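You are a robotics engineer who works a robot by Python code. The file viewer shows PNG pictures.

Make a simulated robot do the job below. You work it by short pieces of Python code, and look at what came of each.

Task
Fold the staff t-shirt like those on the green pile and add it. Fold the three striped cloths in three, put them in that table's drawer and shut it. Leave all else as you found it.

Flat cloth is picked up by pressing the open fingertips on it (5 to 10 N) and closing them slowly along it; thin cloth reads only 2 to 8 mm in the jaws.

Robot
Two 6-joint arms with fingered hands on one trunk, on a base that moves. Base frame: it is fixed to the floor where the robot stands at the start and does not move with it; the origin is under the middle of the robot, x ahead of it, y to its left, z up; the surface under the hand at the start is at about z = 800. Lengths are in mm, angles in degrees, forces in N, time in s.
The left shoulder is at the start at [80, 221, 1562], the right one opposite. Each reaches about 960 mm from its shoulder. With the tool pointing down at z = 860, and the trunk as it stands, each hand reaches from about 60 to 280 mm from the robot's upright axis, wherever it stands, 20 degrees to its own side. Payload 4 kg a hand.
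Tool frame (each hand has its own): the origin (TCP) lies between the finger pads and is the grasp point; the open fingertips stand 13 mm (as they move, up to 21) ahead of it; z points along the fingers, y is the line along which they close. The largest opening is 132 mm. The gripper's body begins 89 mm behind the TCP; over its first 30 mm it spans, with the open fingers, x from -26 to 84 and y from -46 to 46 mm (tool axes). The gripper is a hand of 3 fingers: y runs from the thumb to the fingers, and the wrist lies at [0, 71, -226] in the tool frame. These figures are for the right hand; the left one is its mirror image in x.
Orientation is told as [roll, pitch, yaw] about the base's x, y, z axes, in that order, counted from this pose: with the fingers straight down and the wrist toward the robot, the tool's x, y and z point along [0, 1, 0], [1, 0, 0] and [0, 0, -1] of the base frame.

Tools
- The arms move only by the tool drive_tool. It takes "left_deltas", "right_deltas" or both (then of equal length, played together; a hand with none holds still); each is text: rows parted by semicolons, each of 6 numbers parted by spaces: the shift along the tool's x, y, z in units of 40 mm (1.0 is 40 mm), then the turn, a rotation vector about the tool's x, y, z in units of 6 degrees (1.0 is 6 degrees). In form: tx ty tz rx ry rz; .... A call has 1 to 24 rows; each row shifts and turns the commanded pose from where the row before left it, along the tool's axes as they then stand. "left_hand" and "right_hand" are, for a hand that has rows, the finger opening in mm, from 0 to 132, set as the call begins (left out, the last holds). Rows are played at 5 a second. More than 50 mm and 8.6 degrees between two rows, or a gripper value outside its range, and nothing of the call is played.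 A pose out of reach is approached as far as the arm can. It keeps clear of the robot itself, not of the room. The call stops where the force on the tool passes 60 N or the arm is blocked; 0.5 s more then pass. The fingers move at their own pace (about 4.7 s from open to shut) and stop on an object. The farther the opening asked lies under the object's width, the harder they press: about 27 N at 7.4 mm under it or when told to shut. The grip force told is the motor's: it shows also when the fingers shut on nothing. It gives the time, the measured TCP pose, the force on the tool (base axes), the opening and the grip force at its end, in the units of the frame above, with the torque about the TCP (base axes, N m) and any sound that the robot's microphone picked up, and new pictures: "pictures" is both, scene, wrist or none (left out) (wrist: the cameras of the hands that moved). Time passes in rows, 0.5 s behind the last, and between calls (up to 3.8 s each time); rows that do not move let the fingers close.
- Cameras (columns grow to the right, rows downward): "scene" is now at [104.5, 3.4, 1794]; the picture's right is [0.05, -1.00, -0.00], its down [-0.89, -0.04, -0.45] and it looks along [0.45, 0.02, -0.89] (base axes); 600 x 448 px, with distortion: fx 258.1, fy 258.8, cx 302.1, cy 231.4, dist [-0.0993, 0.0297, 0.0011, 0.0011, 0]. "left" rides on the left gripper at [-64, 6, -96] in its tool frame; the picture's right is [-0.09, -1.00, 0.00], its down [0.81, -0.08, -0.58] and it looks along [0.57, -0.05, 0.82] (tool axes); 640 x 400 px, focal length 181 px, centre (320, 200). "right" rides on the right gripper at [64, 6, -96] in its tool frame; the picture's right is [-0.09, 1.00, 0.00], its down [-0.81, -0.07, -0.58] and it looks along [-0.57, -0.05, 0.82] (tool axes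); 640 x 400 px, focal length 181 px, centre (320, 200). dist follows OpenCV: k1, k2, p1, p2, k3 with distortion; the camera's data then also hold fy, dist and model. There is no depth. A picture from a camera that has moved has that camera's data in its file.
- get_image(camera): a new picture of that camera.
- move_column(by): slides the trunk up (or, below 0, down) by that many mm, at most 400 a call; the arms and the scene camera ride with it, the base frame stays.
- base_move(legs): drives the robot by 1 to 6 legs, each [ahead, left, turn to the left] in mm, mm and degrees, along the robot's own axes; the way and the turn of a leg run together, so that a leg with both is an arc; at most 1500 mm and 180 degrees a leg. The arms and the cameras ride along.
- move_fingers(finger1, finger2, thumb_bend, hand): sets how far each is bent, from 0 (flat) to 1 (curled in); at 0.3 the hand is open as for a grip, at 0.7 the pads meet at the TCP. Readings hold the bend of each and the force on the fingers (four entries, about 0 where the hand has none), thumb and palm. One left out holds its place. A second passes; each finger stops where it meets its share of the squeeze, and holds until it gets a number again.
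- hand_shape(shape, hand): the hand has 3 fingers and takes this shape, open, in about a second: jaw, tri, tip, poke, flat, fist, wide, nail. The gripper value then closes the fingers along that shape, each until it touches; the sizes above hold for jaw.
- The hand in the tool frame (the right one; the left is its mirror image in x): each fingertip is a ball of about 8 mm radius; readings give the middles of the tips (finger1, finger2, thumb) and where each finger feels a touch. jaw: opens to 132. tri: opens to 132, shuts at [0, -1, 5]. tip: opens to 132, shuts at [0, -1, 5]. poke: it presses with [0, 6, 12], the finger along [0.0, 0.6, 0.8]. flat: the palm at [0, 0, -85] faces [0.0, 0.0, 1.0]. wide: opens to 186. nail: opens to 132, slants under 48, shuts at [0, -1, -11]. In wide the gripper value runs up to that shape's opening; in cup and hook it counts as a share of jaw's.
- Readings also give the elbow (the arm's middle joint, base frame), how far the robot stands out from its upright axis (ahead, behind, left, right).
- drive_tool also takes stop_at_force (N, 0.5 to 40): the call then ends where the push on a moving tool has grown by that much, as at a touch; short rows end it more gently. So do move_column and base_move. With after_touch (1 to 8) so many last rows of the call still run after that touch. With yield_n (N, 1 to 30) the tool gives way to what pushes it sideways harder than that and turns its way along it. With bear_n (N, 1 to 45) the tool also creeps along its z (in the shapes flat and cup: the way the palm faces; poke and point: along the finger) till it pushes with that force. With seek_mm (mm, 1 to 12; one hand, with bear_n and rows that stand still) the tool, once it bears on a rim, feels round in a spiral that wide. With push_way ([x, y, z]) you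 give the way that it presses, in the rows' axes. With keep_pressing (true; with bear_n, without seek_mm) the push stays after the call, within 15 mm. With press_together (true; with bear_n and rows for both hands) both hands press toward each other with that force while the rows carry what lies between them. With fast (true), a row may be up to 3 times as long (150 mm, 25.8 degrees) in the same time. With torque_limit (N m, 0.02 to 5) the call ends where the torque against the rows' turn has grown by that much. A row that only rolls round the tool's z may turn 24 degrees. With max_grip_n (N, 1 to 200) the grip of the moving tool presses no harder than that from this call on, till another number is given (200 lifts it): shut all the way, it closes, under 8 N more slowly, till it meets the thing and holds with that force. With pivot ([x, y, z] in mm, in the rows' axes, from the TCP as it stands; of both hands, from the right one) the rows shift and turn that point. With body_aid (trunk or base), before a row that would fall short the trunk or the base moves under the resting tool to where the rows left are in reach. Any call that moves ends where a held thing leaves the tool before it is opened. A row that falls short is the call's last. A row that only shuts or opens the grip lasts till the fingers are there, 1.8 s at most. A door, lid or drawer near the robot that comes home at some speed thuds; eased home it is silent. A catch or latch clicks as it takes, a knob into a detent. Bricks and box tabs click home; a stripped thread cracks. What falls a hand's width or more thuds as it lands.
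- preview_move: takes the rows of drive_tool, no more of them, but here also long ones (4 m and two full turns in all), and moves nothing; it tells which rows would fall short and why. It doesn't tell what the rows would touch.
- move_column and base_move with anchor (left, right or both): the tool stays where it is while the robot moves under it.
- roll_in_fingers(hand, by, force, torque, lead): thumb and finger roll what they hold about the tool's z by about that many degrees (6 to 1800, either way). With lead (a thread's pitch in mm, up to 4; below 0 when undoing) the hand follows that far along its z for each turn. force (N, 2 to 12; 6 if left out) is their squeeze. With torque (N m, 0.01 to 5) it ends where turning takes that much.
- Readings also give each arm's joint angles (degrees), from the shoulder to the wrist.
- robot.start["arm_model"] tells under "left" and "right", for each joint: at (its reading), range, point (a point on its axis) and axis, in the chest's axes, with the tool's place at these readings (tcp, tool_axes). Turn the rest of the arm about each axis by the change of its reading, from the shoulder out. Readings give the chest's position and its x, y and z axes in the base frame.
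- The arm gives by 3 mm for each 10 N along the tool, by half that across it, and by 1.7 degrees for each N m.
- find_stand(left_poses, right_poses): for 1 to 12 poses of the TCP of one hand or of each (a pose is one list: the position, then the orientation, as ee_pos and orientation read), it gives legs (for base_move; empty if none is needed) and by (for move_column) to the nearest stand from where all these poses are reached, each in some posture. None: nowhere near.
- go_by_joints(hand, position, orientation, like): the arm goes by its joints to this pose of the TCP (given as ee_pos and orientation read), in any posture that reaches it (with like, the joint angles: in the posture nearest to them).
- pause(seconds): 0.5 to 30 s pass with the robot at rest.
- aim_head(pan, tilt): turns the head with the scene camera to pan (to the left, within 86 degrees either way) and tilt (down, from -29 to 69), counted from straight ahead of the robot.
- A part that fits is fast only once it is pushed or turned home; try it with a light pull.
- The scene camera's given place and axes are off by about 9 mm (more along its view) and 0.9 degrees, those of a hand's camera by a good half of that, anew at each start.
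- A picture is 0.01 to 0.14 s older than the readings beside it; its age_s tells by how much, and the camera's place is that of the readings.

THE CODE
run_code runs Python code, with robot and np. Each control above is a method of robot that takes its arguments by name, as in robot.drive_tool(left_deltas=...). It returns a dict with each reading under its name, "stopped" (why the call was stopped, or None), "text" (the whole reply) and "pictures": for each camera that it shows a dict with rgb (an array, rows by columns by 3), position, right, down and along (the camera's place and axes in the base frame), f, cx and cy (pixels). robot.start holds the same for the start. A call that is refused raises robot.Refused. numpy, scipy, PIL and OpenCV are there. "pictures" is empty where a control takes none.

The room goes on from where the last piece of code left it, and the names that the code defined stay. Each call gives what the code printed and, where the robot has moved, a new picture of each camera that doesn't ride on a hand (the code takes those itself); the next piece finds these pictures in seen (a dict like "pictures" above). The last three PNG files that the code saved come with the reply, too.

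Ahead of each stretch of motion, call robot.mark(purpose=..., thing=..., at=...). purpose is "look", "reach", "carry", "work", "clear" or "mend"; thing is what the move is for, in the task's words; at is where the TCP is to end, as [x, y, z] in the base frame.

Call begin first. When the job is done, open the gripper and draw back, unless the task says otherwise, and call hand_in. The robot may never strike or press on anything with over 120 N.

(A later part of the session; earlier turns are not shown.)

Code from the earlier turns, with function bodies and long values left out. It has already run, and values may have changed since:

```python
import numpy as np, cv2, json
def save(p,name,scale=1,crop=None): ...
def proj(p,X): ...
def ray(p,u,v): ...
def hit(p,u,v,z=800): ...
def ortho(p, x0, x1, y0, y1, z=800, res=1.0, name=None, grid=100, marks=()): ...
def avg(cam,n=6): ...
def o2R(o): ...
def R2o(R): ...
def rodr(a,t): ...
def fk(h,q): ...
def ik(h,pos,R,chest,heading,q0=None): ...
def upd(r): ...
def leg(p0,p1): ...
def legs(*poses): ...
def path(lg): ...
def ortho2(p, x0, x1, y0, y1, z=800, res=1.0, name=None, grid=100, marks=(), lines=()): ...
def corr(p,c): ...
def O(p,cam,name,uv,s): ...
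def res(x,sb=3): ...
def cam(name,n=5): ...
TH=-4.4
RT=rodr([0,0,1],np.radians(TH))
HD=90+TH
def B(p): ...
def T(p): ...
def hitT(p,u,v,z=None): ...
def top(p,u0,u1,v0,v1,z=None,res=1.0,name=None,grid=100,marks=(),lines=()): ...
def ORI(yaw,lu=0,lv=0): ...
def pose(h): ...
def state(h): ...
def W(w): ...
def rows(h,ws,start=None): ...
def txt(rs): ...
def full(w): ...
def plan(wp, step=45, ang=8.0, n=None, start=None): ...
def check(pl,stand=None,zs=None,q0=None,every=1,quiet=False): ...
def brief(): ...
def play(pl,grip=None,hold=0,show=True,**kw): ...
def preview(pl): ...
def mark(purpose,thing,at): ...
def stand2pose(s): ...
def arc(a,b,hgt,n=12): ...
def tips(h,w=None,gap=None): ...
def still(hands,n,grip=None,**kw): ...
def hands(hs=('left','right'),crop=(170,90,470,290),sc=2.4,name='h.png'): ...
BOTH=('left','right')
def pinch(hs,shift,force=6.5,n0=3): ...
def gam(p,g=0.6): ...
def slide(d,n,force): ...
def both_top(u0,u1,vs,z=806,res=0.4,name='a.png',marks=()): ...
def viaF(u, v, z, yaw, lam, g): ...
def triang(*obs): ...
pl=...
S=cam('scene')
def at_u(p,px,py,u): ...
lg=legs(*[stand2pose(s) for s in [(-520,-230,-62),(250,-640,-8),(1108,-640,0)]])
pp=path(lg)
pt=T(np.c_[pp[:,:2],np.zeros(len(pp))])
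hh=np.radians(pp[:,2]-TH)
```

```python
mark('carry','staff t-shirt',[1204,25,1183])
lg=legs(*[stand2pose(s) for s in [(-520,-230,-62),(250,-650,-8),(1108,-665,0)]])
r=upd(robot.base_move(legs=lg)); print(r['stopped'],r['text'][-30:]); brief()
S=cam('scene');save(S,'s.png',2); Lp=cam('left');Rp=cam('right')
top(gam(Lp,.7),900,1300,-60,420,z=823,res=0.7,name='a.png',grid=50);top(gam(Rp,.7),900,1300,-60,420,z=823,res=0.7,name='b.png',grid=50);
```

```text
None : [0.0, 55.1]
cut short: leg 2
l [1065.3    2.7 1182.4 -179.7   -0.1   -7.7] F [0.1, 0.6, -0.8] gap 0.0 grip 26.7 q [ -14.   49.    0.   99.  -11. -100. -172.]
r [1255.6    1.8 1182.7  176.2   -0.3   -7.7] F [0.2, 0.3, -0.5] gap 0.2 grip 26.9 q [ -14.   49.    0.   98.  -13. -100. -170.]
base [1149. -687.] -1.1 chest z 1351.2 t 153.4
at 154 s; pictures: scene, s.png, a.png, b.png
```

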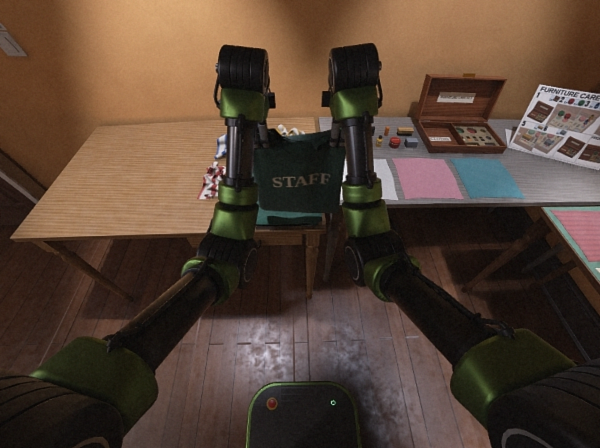

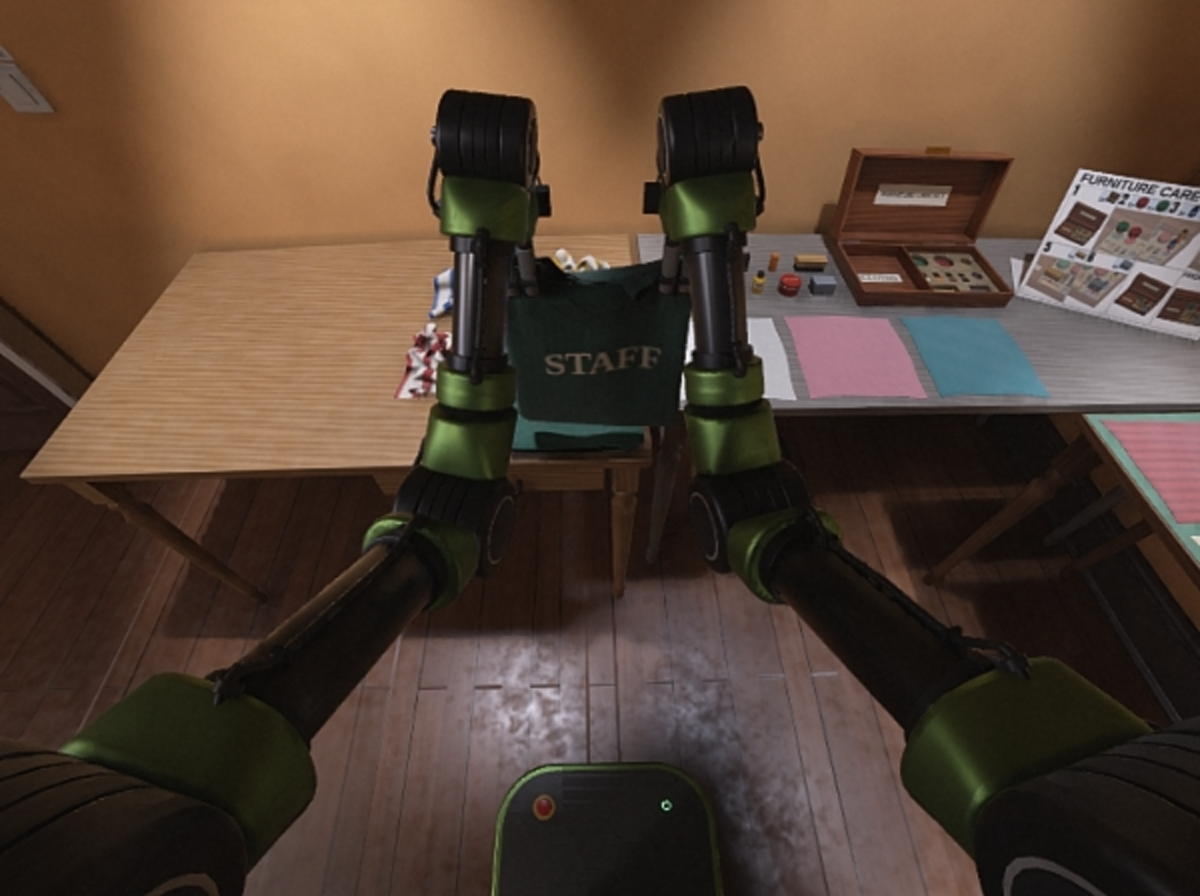

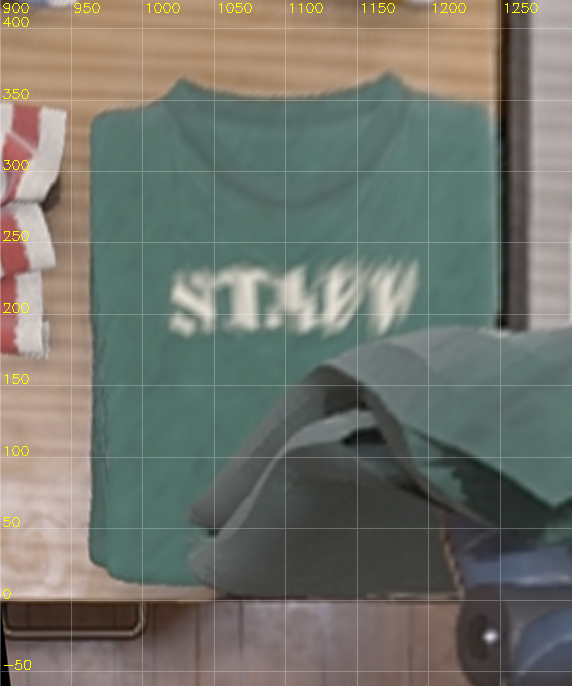

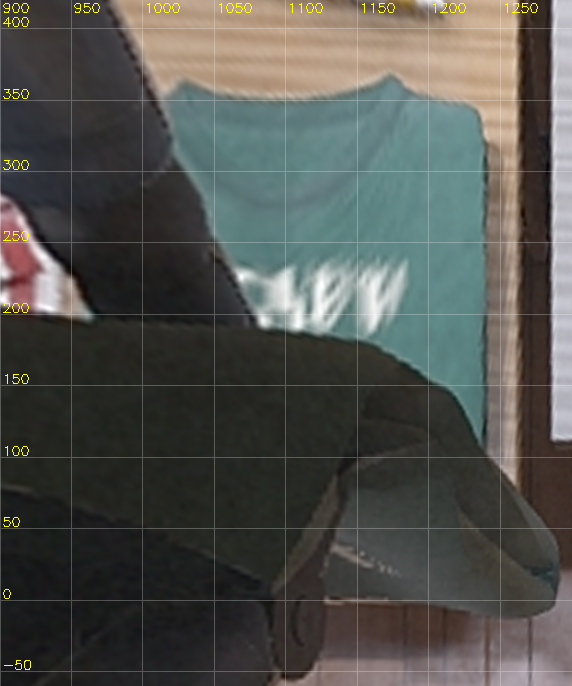

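```python
UL,UR=1006.5,1197.5
def two(v,z,lean,yl=-177,yr=175): return {'left':[UL,v,z,yl,0,lean],'right':[UR,v,z,yr,0,lean]}
def seq(*ds): return {h:[d[h] for d in ds] for h in ds[0]}
pl=plan(seq(two(6,1150,-6,-174,172),two(14,1118,-4,-174,172),two(62,1075,0,-174,172)),step=18); check(pl,every=3); preview(pl)
mark('carry','staff t-shirt, onto the green pile',[UR,315,850])
play(pl)
r=upd(robot.base_move(legs=legs(stand2pose((1102,-500,0))),anchor='both')); print(r['stopped'],r['text'][-30:]); brief()
S=cam('scene');save(S,'s.png',4,(180,120,420,340)); Lp=cam('left');Rp=cam('right')
top(gam(Lp,.7),900,1300,-60,420,z=828,res=0.7,name='a.png',grid=50);top(gam(Rp,.7),900,1300,-60,420,z=828,res=0.7,name='b.png',grid=50);
```

```text
l [1048.    3. 1180. -178.   -0.   -8.] [ -12.   48.    0.   99.  -11. -100. -171.] e0 elbow [1000. -311. 1129.]
l [1007.    6. 1153. -174.   -0.   -6.] [  -8.   45.    0.   99.  -10.  -99. -171.] e0 elbow [ 977. -317. 1115.]
l [1006.   21. 1105. -174.    0.   -3.] [  -8.   44.    0.   92.  -10.  -94. -170.] e0 elbow [ 974. -323. 1108.]
l [1006.   62. 1075. -174.    0.    0.] [  -7.   48.    0.   78.   -9.  -87. -169.] e0 elbow [ 973. -305. 1130.]
left worst 0.0 maxdq 5 elbow zmin 1107
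r [1239.    2. 1180.  175.   -0.   -8.] [ -16.   49.    0.   96.  -15.  -99. -168.] e0 elbow [1292. -317. 1136.]
r [1198.    5. 1153.  172.   -0.   -6.] [ -20.   49.    0.   91.  -19.  -96. -162.] e0 elbow [1271. -325. 1134.]
r [1198.   21. 1105.  172.    0.   -3.] [ -19.   48.    0.   84.  -17.  -92. -160.] e0 elbow [1277. -327. 1128.]
r [1198.   62. 1075.  172.    0.    0.] [ -18.   53.    0.   68.  -16.  -84. -159.] e0 elbow [1279. -307. 1156.]
right worst 0.0 maxdq 6 elbow zmin 1127
every row is in reach
left fingertips at the last pose, as now bent (base frame): [[1115.0, -365.0, 1070.0], [1139.0, -364.0, 1069.0], [1126.0, -349.0, 1071.0]]
right fingertips at the last pose, as now bent (base frame): [[1328.0, -381.0, 1070.0], [1304.0, -377.0, 1069.0], [1320.0, -360.0, 1071.0]]
stopped: None ["left joints allow a turn about the tool's z of: [0.0, -80.0]", "right joints allow a turn about the tool's z of: [80.0, -10.0]"]
l [1007.    62.2 1074.4 -174.1   -0.2   -0. ] F [1.2, 0.3, -0.8] gap 0.0 grip 27.2 q [  -7.   48.    0.   79.   -9.  -88. -169.]
r [1197.8   62.1 1074.7  171.8   -0.2    0.1] F [-0.5, -0.2, -0.6] gap 0.2 grip 27.4 q [ -18.   52.    0.   70.  -16.  -85. -159.]
base [1149. -687.] -1.1 chest z 1351.2 t 156.2
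None ]]
head pan, tilt: [0.0, 55.0]
l [1006.8   59.9 1074.9 -174.1   -0.2    0.1] F [0.3, 0.4, -0.9] gap 0.0 grip 27.0 q [ -18.   28.    0.  118.  -16. -108. -166.]
r [1197.2   59.9 1075.1  171.9   -0.1    0.2] F [-0.5, 0.2, -0.8] gap 0.2 grip 27.5 q [ -18.   28.    0.  118.  -18. -108. -165.]
base [1101. -504.] 0.3 chest z 1351.2 t 160.7
at 161 s; pictures: scene, s.png, a.png, b.png
```

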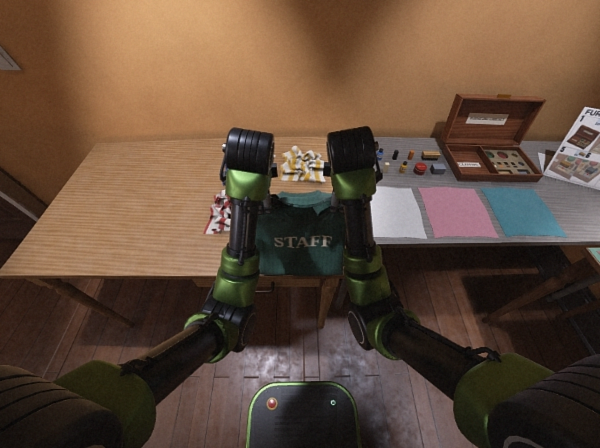

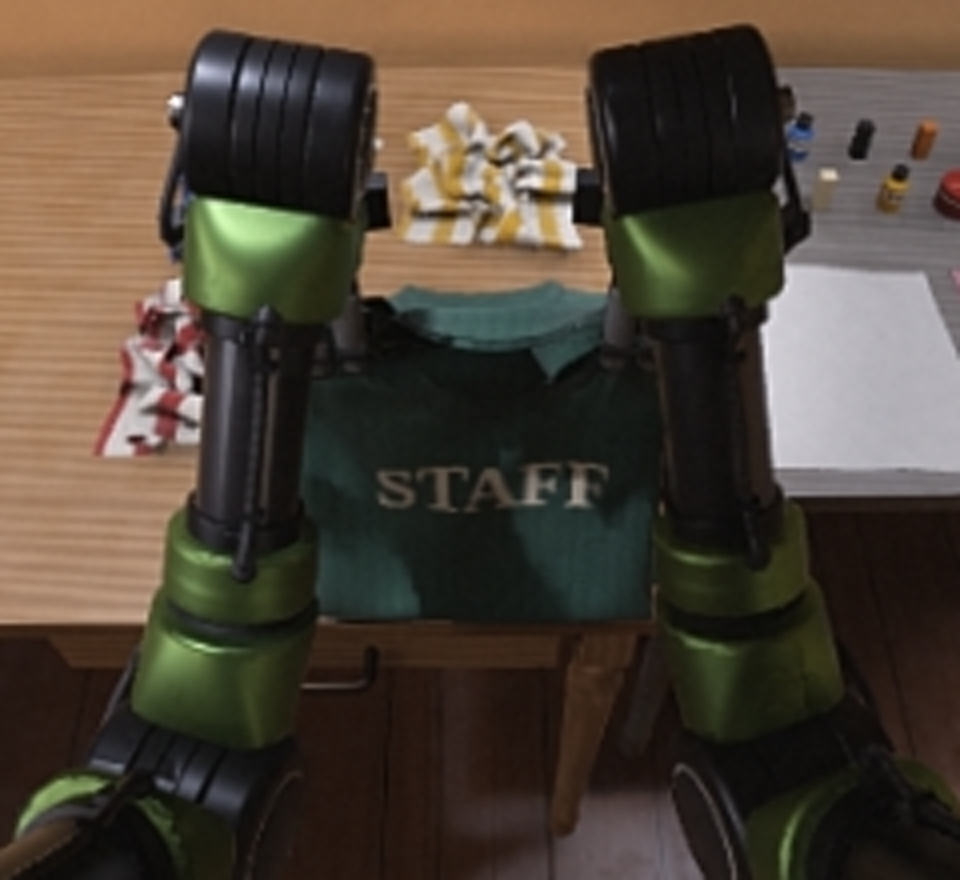

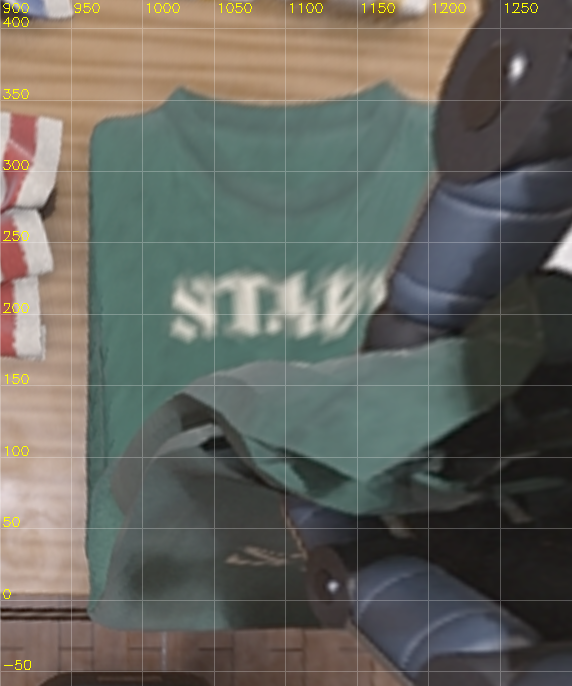

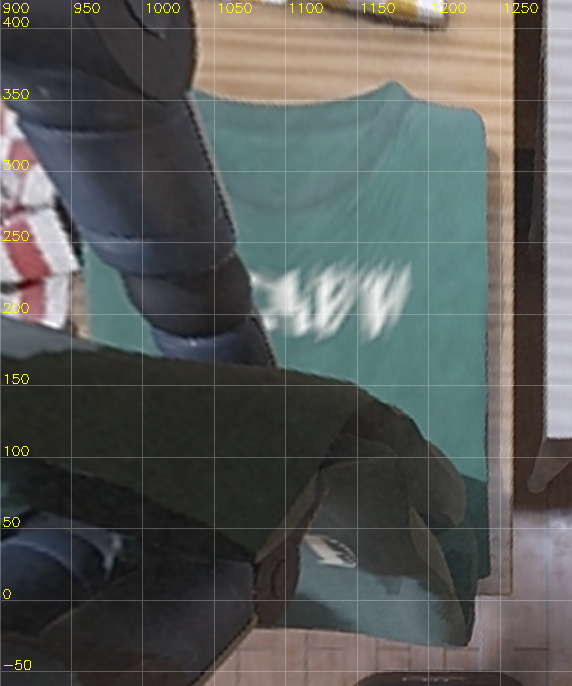

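```python
UL,UR=1008,1199
pl=plan(seq(two(100,1070,2,-174,172),two(175,998,9,-175,173)),step=16); check(pl,quiet=True); preview(pl)
play(pl)
r=upd(robot.base_move(legs=legs(stand2pose((1102,-335,0))),anchor='both')); print(r['stopped'],r['text'][-30:]); brief()
S=cam('scene');save(S,'s.png',4,(180,150,420,370)); Lp=cam('left');Rp=cam('right')
top(gam(Lp,.7),900,1300,-60,420,z=832,res=0.7,name='a.png',grid=50);top(gam(Rp,.7),900,1300,-60,420,z=832,res=0.7,name='b.png',grid=50);
```

```text
left worst 0.0 maxdq 4 elbow zmin 1047
right worst 0.0 maxdq 4 elbow zmin 1047
every row is in reach
left fingertips at the last pose, as now bent (base frame): [[1124.0, -253.0, 994.0], [1148.0, -253.0, 992.0], [1136.0, -237.0, 992.0]]
right fingertips at the last pose, as now bent (base frame): [[1337.0, -269.0, 994.0], [1313.0, -266.0, 993.0], [1329.0, -249.0, 992.0]]
stopped: None ["left joints allow a turn about the tool's z of: [0.0, -70.0]", "right joints allow a turn about the tool's z of: [70.0, -10.0]"]
l [1008.5  175.2  998.1 -175.    -0.1    9.2] F [0.6, -0.1, -0.5] gap 0.0 grip 27.2 q [ -14.   40.    0.   82.  -10.  -92. -165.]
r [1199.4  175.2  997.5  172.8   -0.1    8.9] F [-1.1, -0.1, -0.3] gap 0.5 grip 27.3 q [ -13.   39.    0.   83.  -11.  -92. -163.]
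base [1101. -504.] 0.3 chest z 1351.2 t 163.7
None ]]
head pan, tilt: [0.0, 55.0]
l [1007.8  174.8  998.  -175.3   -0.1    9.1] F [0.7, 0.1, -1.6] gap 0.0 grip 27.2 q [ -18.   19.    0.  118.  -13. -108. -164.]
r [1198.3  175.   998.5  172.9   -0.1    9.1] F [-0.3, 0.6, -0.7] gap 0.5 grip 27.5 q [ -19.   19.    0.  118.  -15. -108. -163.]
base [1103. -338.] 0.0 chest z 1351.2 t 167.9
at 168 s; pictures: scene, s.png, a.png, b.png
```

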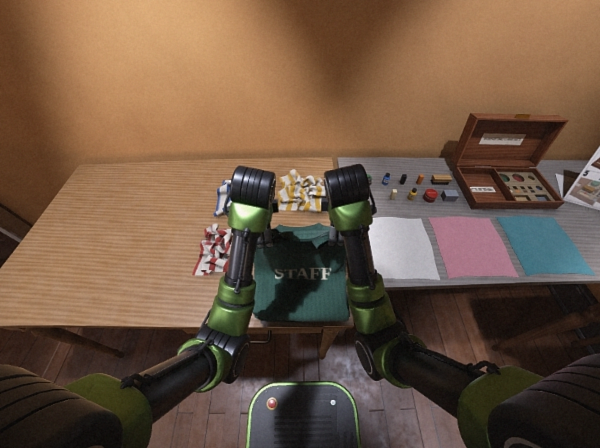

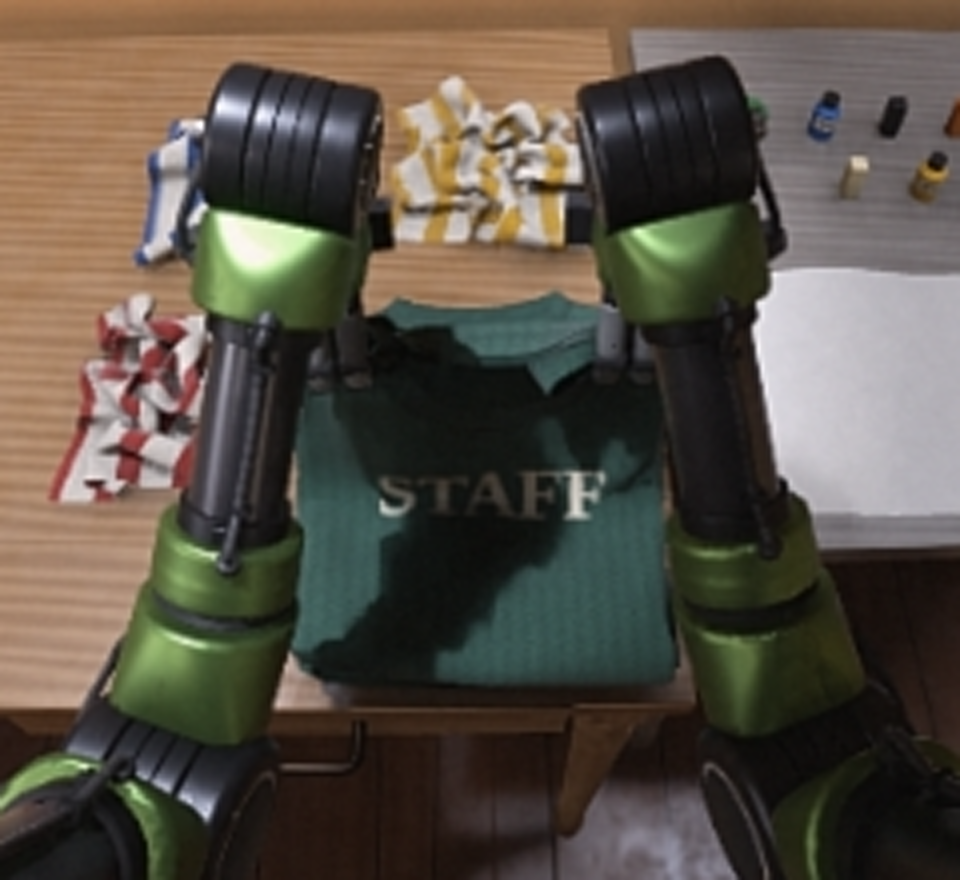

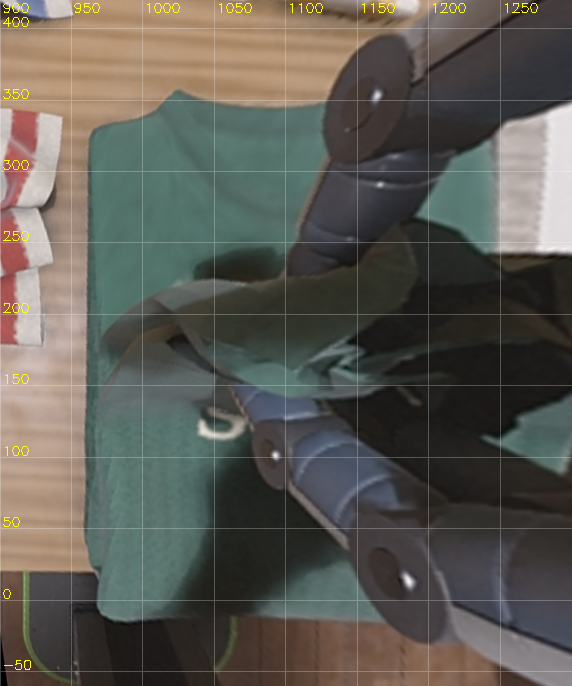

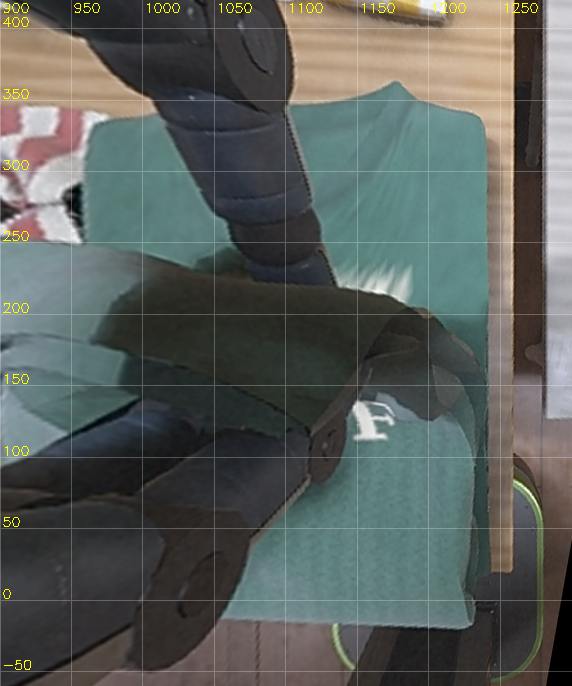

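```python
print(hitT(S,300,321.3,845))
UL,UR=1007,1199
pl=plan(seq(two(250,928,22,-175,173),two(326,862,38,-175,173)),step=16,ang=4); check(pl,every=4); preview(pl)
play(pl,stop_at_force=8)
S=cam('scene');top(S,900,1300,-60,420,z=842,res=0.5,name='c.png',grid=50); hands(crop=(0,0,640,400),sc=1.3);
```

```text
[1099.52   -2.44  845.  ]
l [1008.  186.  987. -175.   -0.   11.] [ -18.   20.    0.  114.  -12. -106. -164.] e0 elbow [ 931. -101. 1013.]
l [1007.  232.  945. -175.   -0.   19.] [ -15.   26.    0.   95.   -9. -102. -164.] e0 elbow [ 933.  -63. 1033.]
l [1007.  278.  903. -175.    0.   28.] [ -13.   37.    0.   70.   -6.  -95. -164.] e0 elbow [ 938.  -10. 1074.]
l [1007.  326.  862. -175.    0.   38.] [ -11.   63.    0.   12.   -4.  -72. -164.] e7 elbow [ 949.   85. 1213.]
left worst 7.1 maxdq 23 elbow zmin 1013
r [1198.  186.  988.  173.   -0.   11.] [ -18.   20.    0.  113.  -13. -107. -163.] e0 elbow [1273. -101. 1013.]
r [1199.  232.  945.  173.   -0.   19.] [ -15.   27.    0.   95.  -10. -102. -163.] e0 elbow [1271.  -63. 1034.]
r [1199.  278.  903.  173.    0.   28.] [ -13.   37.    0.   69.   -7.  -96. -163.] e0 elbow [1266.   -9. 1075.]
r [1199.  326.  862.  173.    0.   38.] [ -11.   63.    0.   12.   -5.  -72. -162.] e7 elbow [1255.   85. 1213.]
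right worst 7.3 maxdq 23 elbow zmin 1013
left hand would fall short: row 13 (row 13: the arm is stretched; short by 5.0 mm and 1.0 degrees; the last pose is in reach with the trunk moved by -50.0 mm; with body_aid the robot looks for a place from which the rows are in reach)
right hand would fall short: row 13 (row 13: the arm is stretched; short by 6.0 mm and 1.0 degrees; the last pose is in reach with the trunk moved by -50.0 mm; with body_aid the robot looks for a place from which the rows are in reach)
left fingertips at the last pose, as now bent (base frame): [[1134.0, -103.0, 862.0], [1158.0, -104.0, 859.0], [1146.0, -89.0, 853.0]]
right fingertips at the last pose, as now bent (base frame): [[1349.0, -119.0, 861.0], [1325.0, -117.0, 860.0], [1340.0, -102.0, 850.0]]
stopped: None ['left hand out of reach, approached as far as the arm can: row 13 (row 13: the arm is stretched; short by 5.0 mm and 1.0 degrees)', 'right hand out of reach, approached as far as the arm can: row 13 (row 13: the arm is stretched; short by 6.0 mm and 1.0 degrees)', "left joints allow a turn about the tool's z of: [0.0, 0.0]", "right joints allow a turn about the tool's z of: [0.0, -10.0]"]
l [1007.1  323.8  865.  -175.1   -0.1   37.1] F [0.7, -2.7, 1.5] gap 0.0 grip 26.9 q [ -11.   61.    0.   16.   -4.  -75. -164.]
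r [1198.3  323.3  866.   173.2   -0.1   37.4] F [-1.3, -2.7, 2.4] gap 0.5 grip 26.7 q [ -11.   64.    0.   10.   -5.  -73. -162.]
base [1103. -338.] 0.0 chest z 1352.1 t 176.5
at 178 s; pictures: scene, c.png, h.png
```

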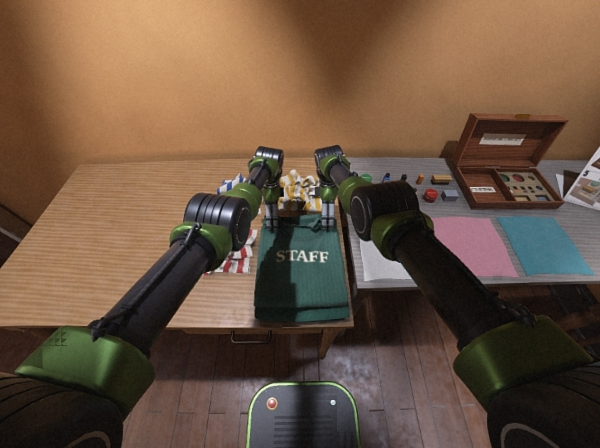

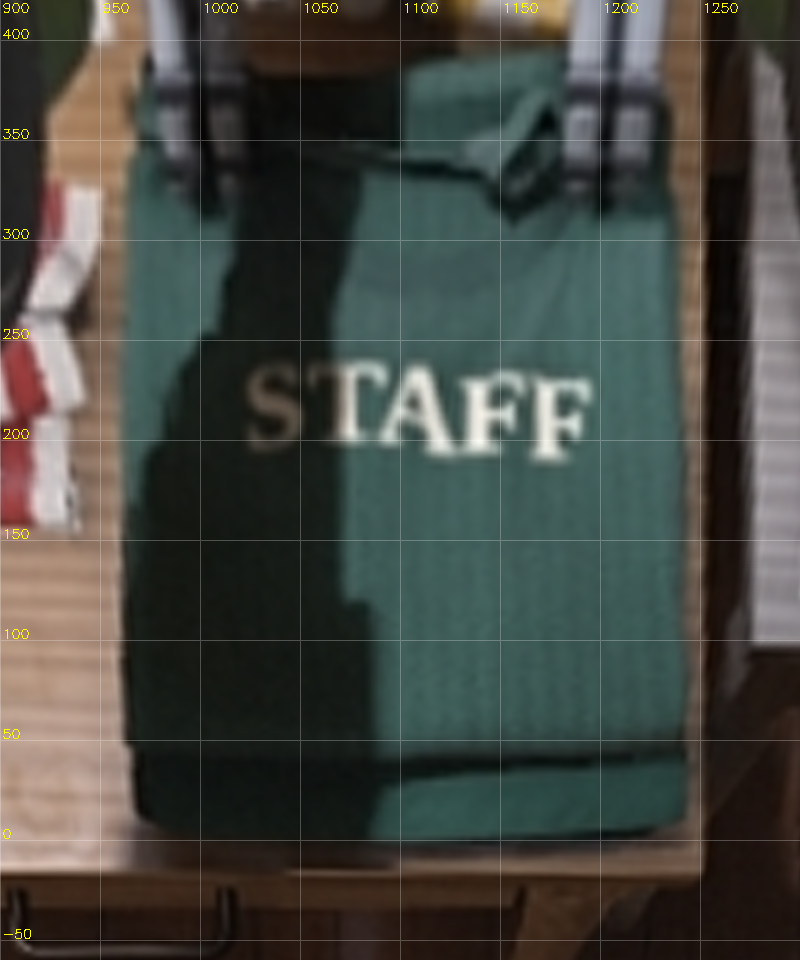

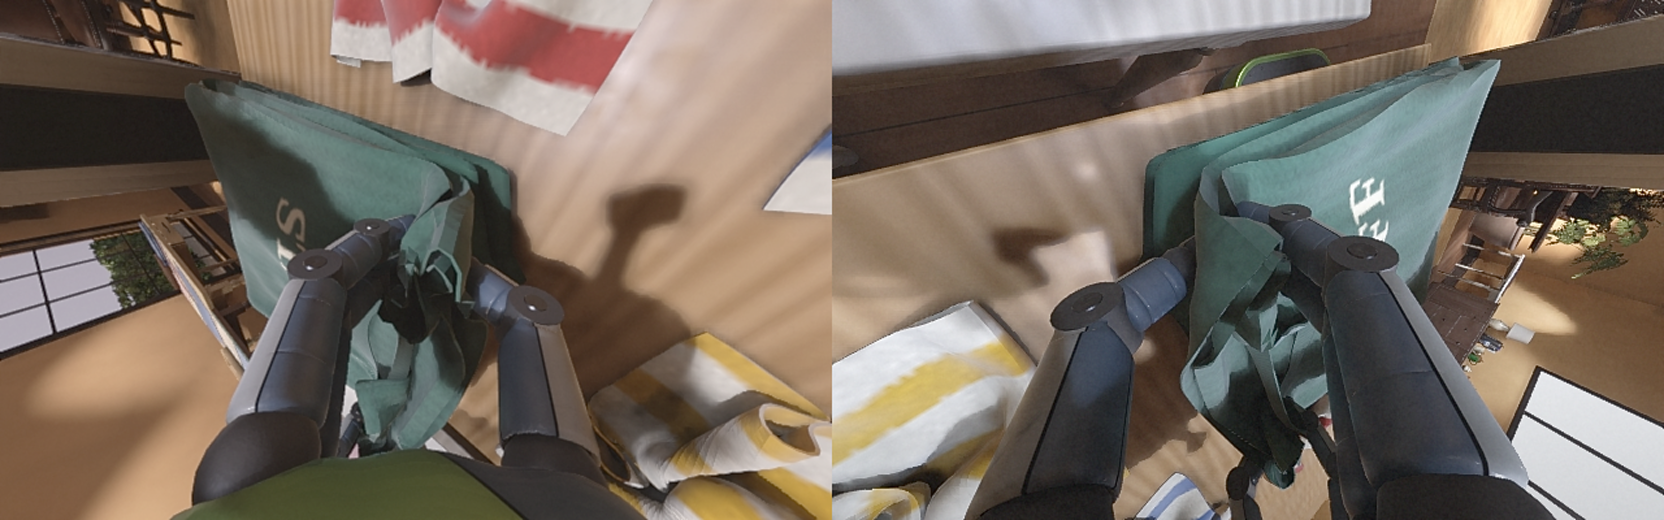

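```python
mark('clear','staff t-shirt',[UR,395,930])
play(plan(seq(two(318,864,33,-174,173)),step=3,ang=1.5),grip={'left':18,'right':18},show=False)
pl=plan(seq(two(360,868,20,-174,173),two(398,876,8,-174,173),two(400,935,0,-174,173)),step=16,ang=4); check(pl,quiet=True); preview(pl)
play(pl)
S=cam('scene');top(S,900,1300,-60,460,z=842,res=0.5,name='c.png',grid=50); hands(crop=(0,0,640,400),sc=1.3);
```

```text
stopped: None ["left joints allow a turn about the tool's z of: [10.0, -30.0]", "right joints allow a turn about the tool's z of: [30.0, -10.0]"]
left worst 0.0 maxdq 6 elbow zmin 1085
right worst 0.0 maxdq 6 elbow zmin 1085
every row is in reach
left fingertips at the last pose, as now bent (base frame): [[1140.0, -41.0, 930.0], [1164.0, -40.0, 930.0], [1151.0, -6.0, 931.0]]
right fingertips at the last pose, as now bent (base frame): [[1353.0, -51.0, 933.0], [1329.0, -49.0, 932.0], [1345.0, -27.0, 935.0]]
stopped: None ["left joints allow a turn about the tool's z of: [10.0, -90.0]", "right joints allow a turn about the tool's z of: [90.0, -10.0]"]
l [1006.5  398.9  934.8 -173.8    0.    -0.2] F [0.2, -0.1, -0.4] gap 18.2 grip 0.0 q [ -13.   38.    0.   72.  -13.  -72. -161.]
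r [1198.4  399.8  935.2  173.1   -0.2    0.1] F [-0.4, 0.0, -1.3] gap 13.2 grip 0.5 q [ -13.   39.    0.   71.  -13.  -72. -160.]
base [1103. -338.] 0.0 chest z 1351.5 t 182.8
at 185 s; pictures: scene, c.png, h.png
```

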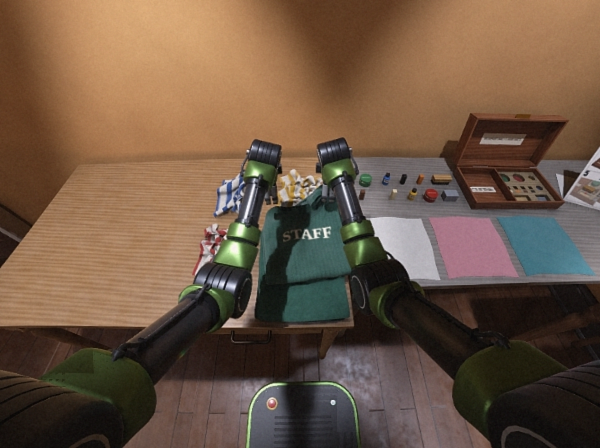

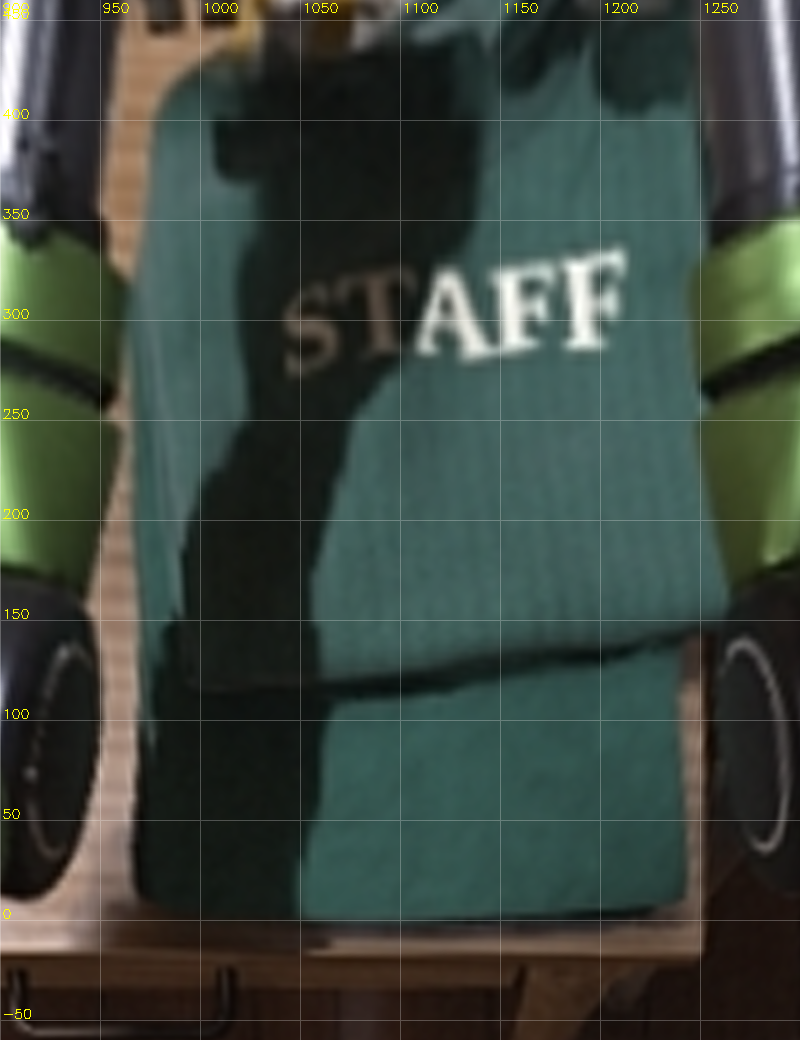

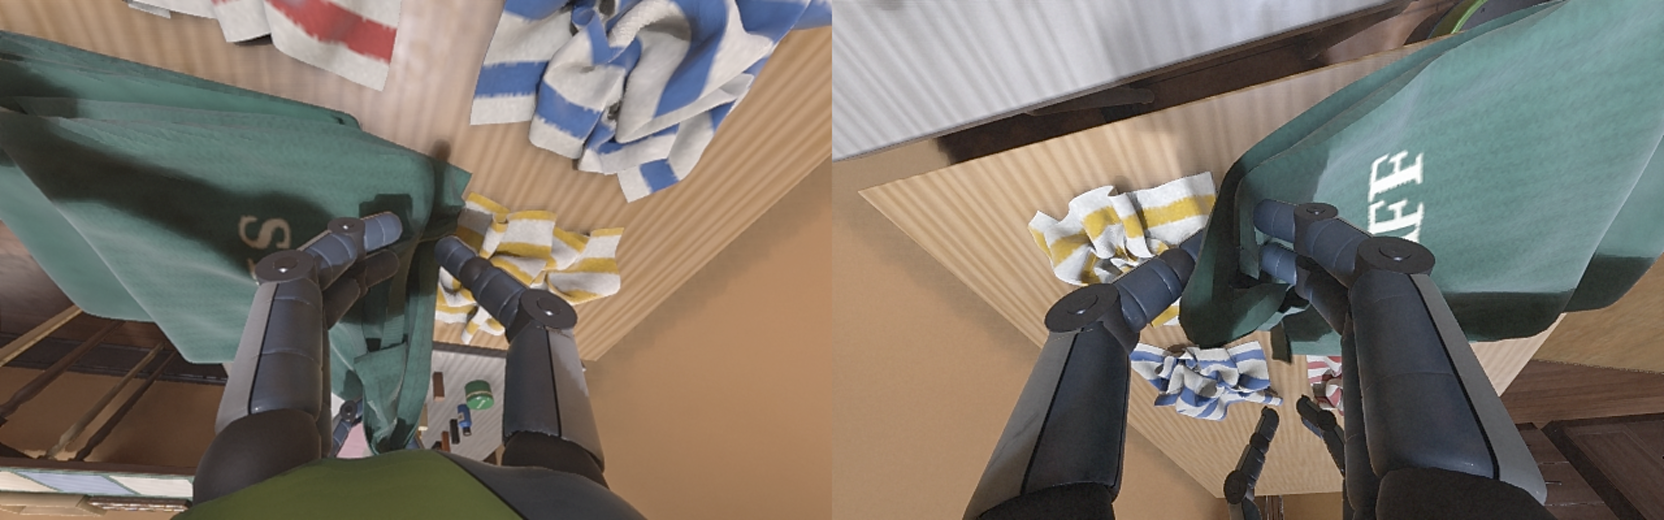

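```python
mark('mend','staff t-shirt, let go of the collar',[1198,400,862])
pl=plan({'right':[[1198,402,864,173,0,10]]},step=18); check(pl,quiet=True); preview(pl)
play(pl,stop_at_force=6,show=False)
still(['right'],8,grip=62); brief()
hands(crop=(0,0,640,400),sc=1.3);
```

```text
right worst 0.0 maxdq 8 elbow zmin 1091
every row is in reach
right fingertips at the last pose, as now bent (base frame): [[1352.0, -52.0, 862.0], [1328.0, -48.0, 862.0], [1346.0, -22.0, 858.0]]
stopped: None ["right joints allow a turn about the tool's z of: [40.0, -10.0]"]
stopped: None ['left_mean force: [0.25, -0.19, -0.49]', 'right_mean force: [0.03, 0.15, 0.11]']
l [1006.6  398.9  934.9 -173.9    0.    -0.2] F [0.3, -0.3, -0.6] gap 18.2 grip 0.0 q [ -13.   38.    0.   72.  -13.  -72. -161.]
r [1197.6  402.2  863.7  173.    -0.1    9.9] F [-0.1, 0.3, 0.2] gap 61.7 grip 0.1 q [ -12.   46.    0.   48.  -12.  -65. -159.]
base [1103. -338.] 0.0 chest z 1351.5 t 191.2
at 191 s; pictures: scene, h.png
```

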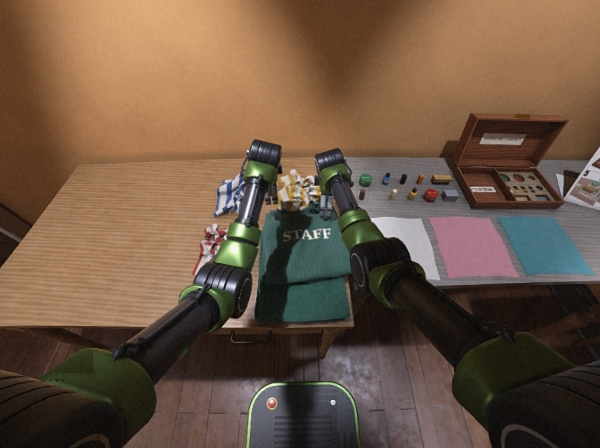

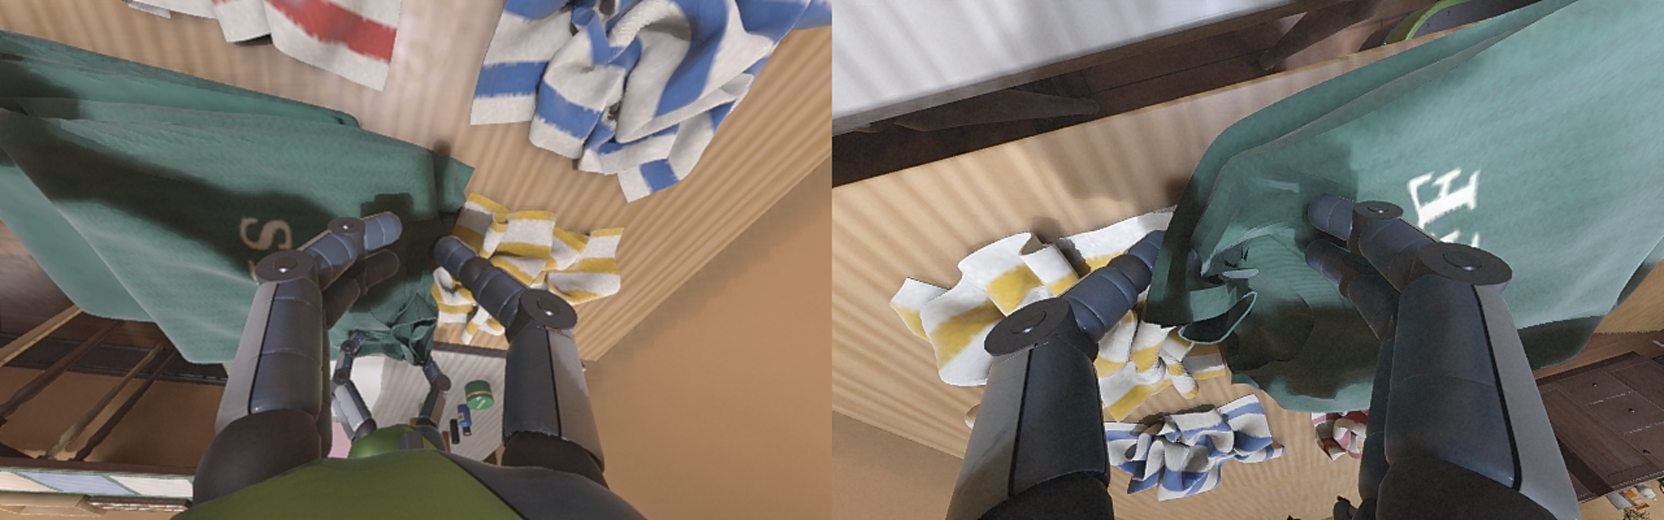

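```python
mark('mend','staff t-shirt, slide it square onto the pile',[1190,215,890])
pl=plan({'right':[[1198,424,868,173,0,3],[1198,425,915,173,0,0],[1192,330,925,173],[1190,220,900,173]],
         'left':[[1008,392,935,-174],[1015,370,933,-174],[1030,290,925,-174],[1045,205,900,-174]]},step=28); check(pl,quiet=True); preview(pl)
play(pl,grip={'left':62,'right':62})
S=cam('scene');top(S,900,1300,-60,500,z=842,res=0.6,name='c.png',grid=50); Lp=cam('left');Rp=cam('right')
top(gam(Lp,.7),900,1300,-60,500,z=840,res=0.7,name='a.png',grid=50);top(gam(Rp,.7),900,1300,-60,500,z=840,res=0.7,name='b.png',grid=50);
```

```text
right worst 0.0 maxdq 8 elbow zmin 992
left worst 0.0 maxdq 5 elbow zmin 991
every row is in reach
left fingertips at the last pose, as now bent (base frame): [[1163.0, -237.0, 896.0], [1187.0, -237.0, 896.0], [1174.0, -202.0, 897.0]]
right fingertips at the last pose, as now bent (base frame): [[1325.0, -257.0, 895.0], [1302.0, -251.0, 895.0], [1329.0, -177.0, 897.0]]
stopped: None ["left joints allow a turn about the tool's z of: [10.0, -40.0]", "right joints allow a turn about the tool's z of: [70.0, -10.0]"]
l [1045.3  205.   900.3 -173.9    0.    -0.2] F [-0.2, -0.3, -0.5] gap 61.2 grip 0.0 q [ -24.   11.    0.  109.  -19.  -84. -154.]
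r [1190.8  219.3  900.6  173.     0.     0.1] F [0.2, 0.6, -0.2] gap 61.7 grip 0.1 q [ -19.   12.    0.  108.  -17.  -83. -157.]
base [1103. -338.] 0.0 chest z 1351.5 t 194.0
at 194 s; pictures: scene, c.png, a.png, b.png
```

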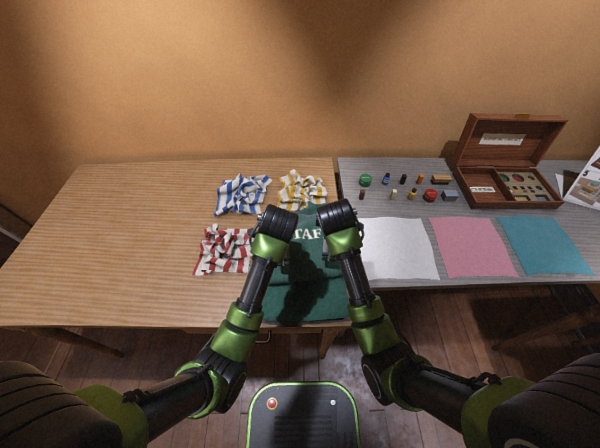

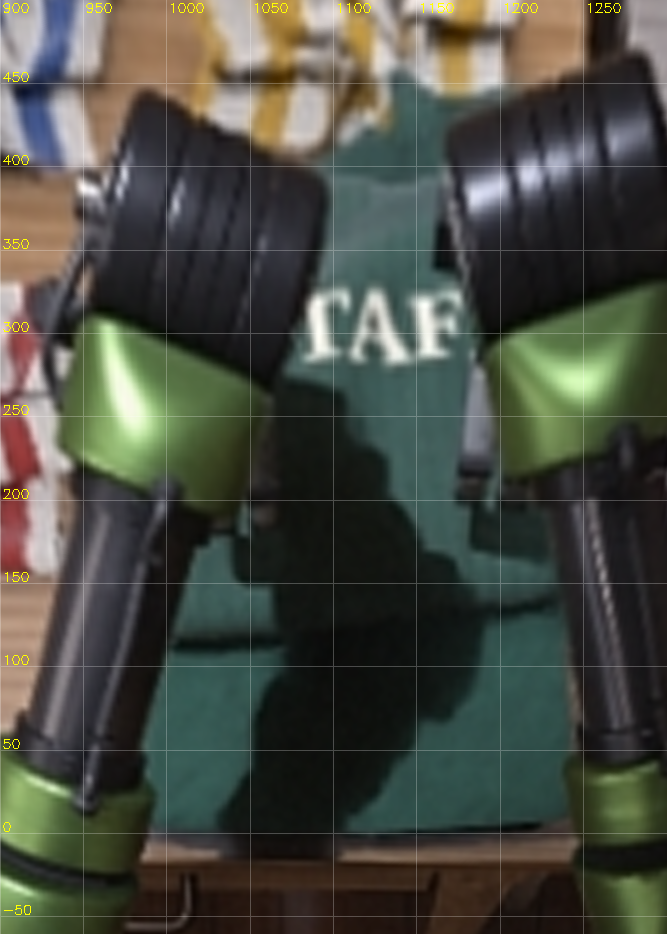

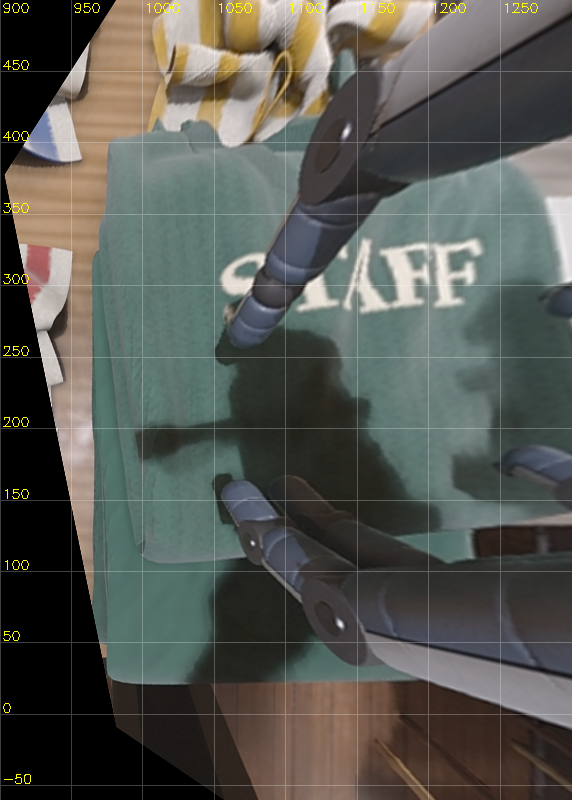

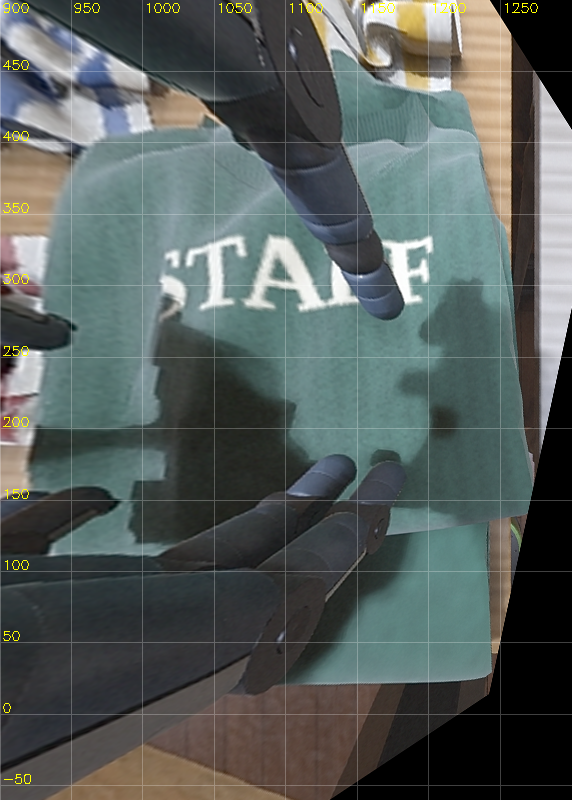

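```python
play(plan({'left':[[1045,205,870,-174]],'right':[[1191,219,870,173]]},step=16),show=False)
still(BOTH,6,bear_n=3); brief()
zl,zr=state('left')[2],state('right')[2]
pl=plan({'left':[[1032,153,zl,-177.3]],'right':[[1179,159,zr,169.7]]},step=9)
play(pl,bear_n=3)
Lp=cam('left');Rp=cam('right')
top(gam(Lp,.7),900,1300,-60,500,z=850,res=0.7,name='a.png',grid=50);top(gam(Rp,.7),900,1300,-60,500,z=850,res=0.7,name='b.png',grid=50);hands(crop=(0,0,640,400),sc=1.3);
```

```text
stopped: None ["left joints allow a turn about the tool's z of: [10.0, -40.0]", "right joints allow a turn about the tool's z of: [70.0, -10.0]"]
stopped: None ['left_mean force: [-0.04, -0.18, 0.63]', 'right_mean force: [0.04, 0.55, 0.82]']
l [1045.1  205.7  864.1 -174.4   -0.     0.4] F [0.1, -0.3, 1.3] gap 61.2 grip 0.1 q [ -24.    9.    0.  104.  -18.  -78. -153.]
r [1190.8  219.7  865.4  173.     0.     0.1] F [0.1, 0.3, 1.2] gap 61.7 grip 0.0 q [ -19.   10.    0.  104.  -17.  -78. -156.]
base [1103. -338.] 0.0 chest z 1351.5 t 197.6
stopped: None ["left joints allow a turn about the tool's z of: [10.0, -40.0]", "right joints allow a turn about the tool's z of: [60.0, -20.0]"]
l [1031.8  152.9  862.2 -176.8   -0.1   -0.1] F [0.7, 2.4, 2.4] gap 62.4 grip 0.0 q [ -24.    1.    0.  114.  -18.  -79. -155.]
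r [1178.7  159.3  861.8  169.8    0.1   -0. ] F [0.7, 1.4, 0.8] gap 62.2 grip 0.0 q [ -24.    2.    0.  113.  -22.  -81. -148.]
base [1103. -338.] 0.0 chest z 1351.5 t 199.7
at 200 s; pictures: scene, a.png, b.png, h.png
```

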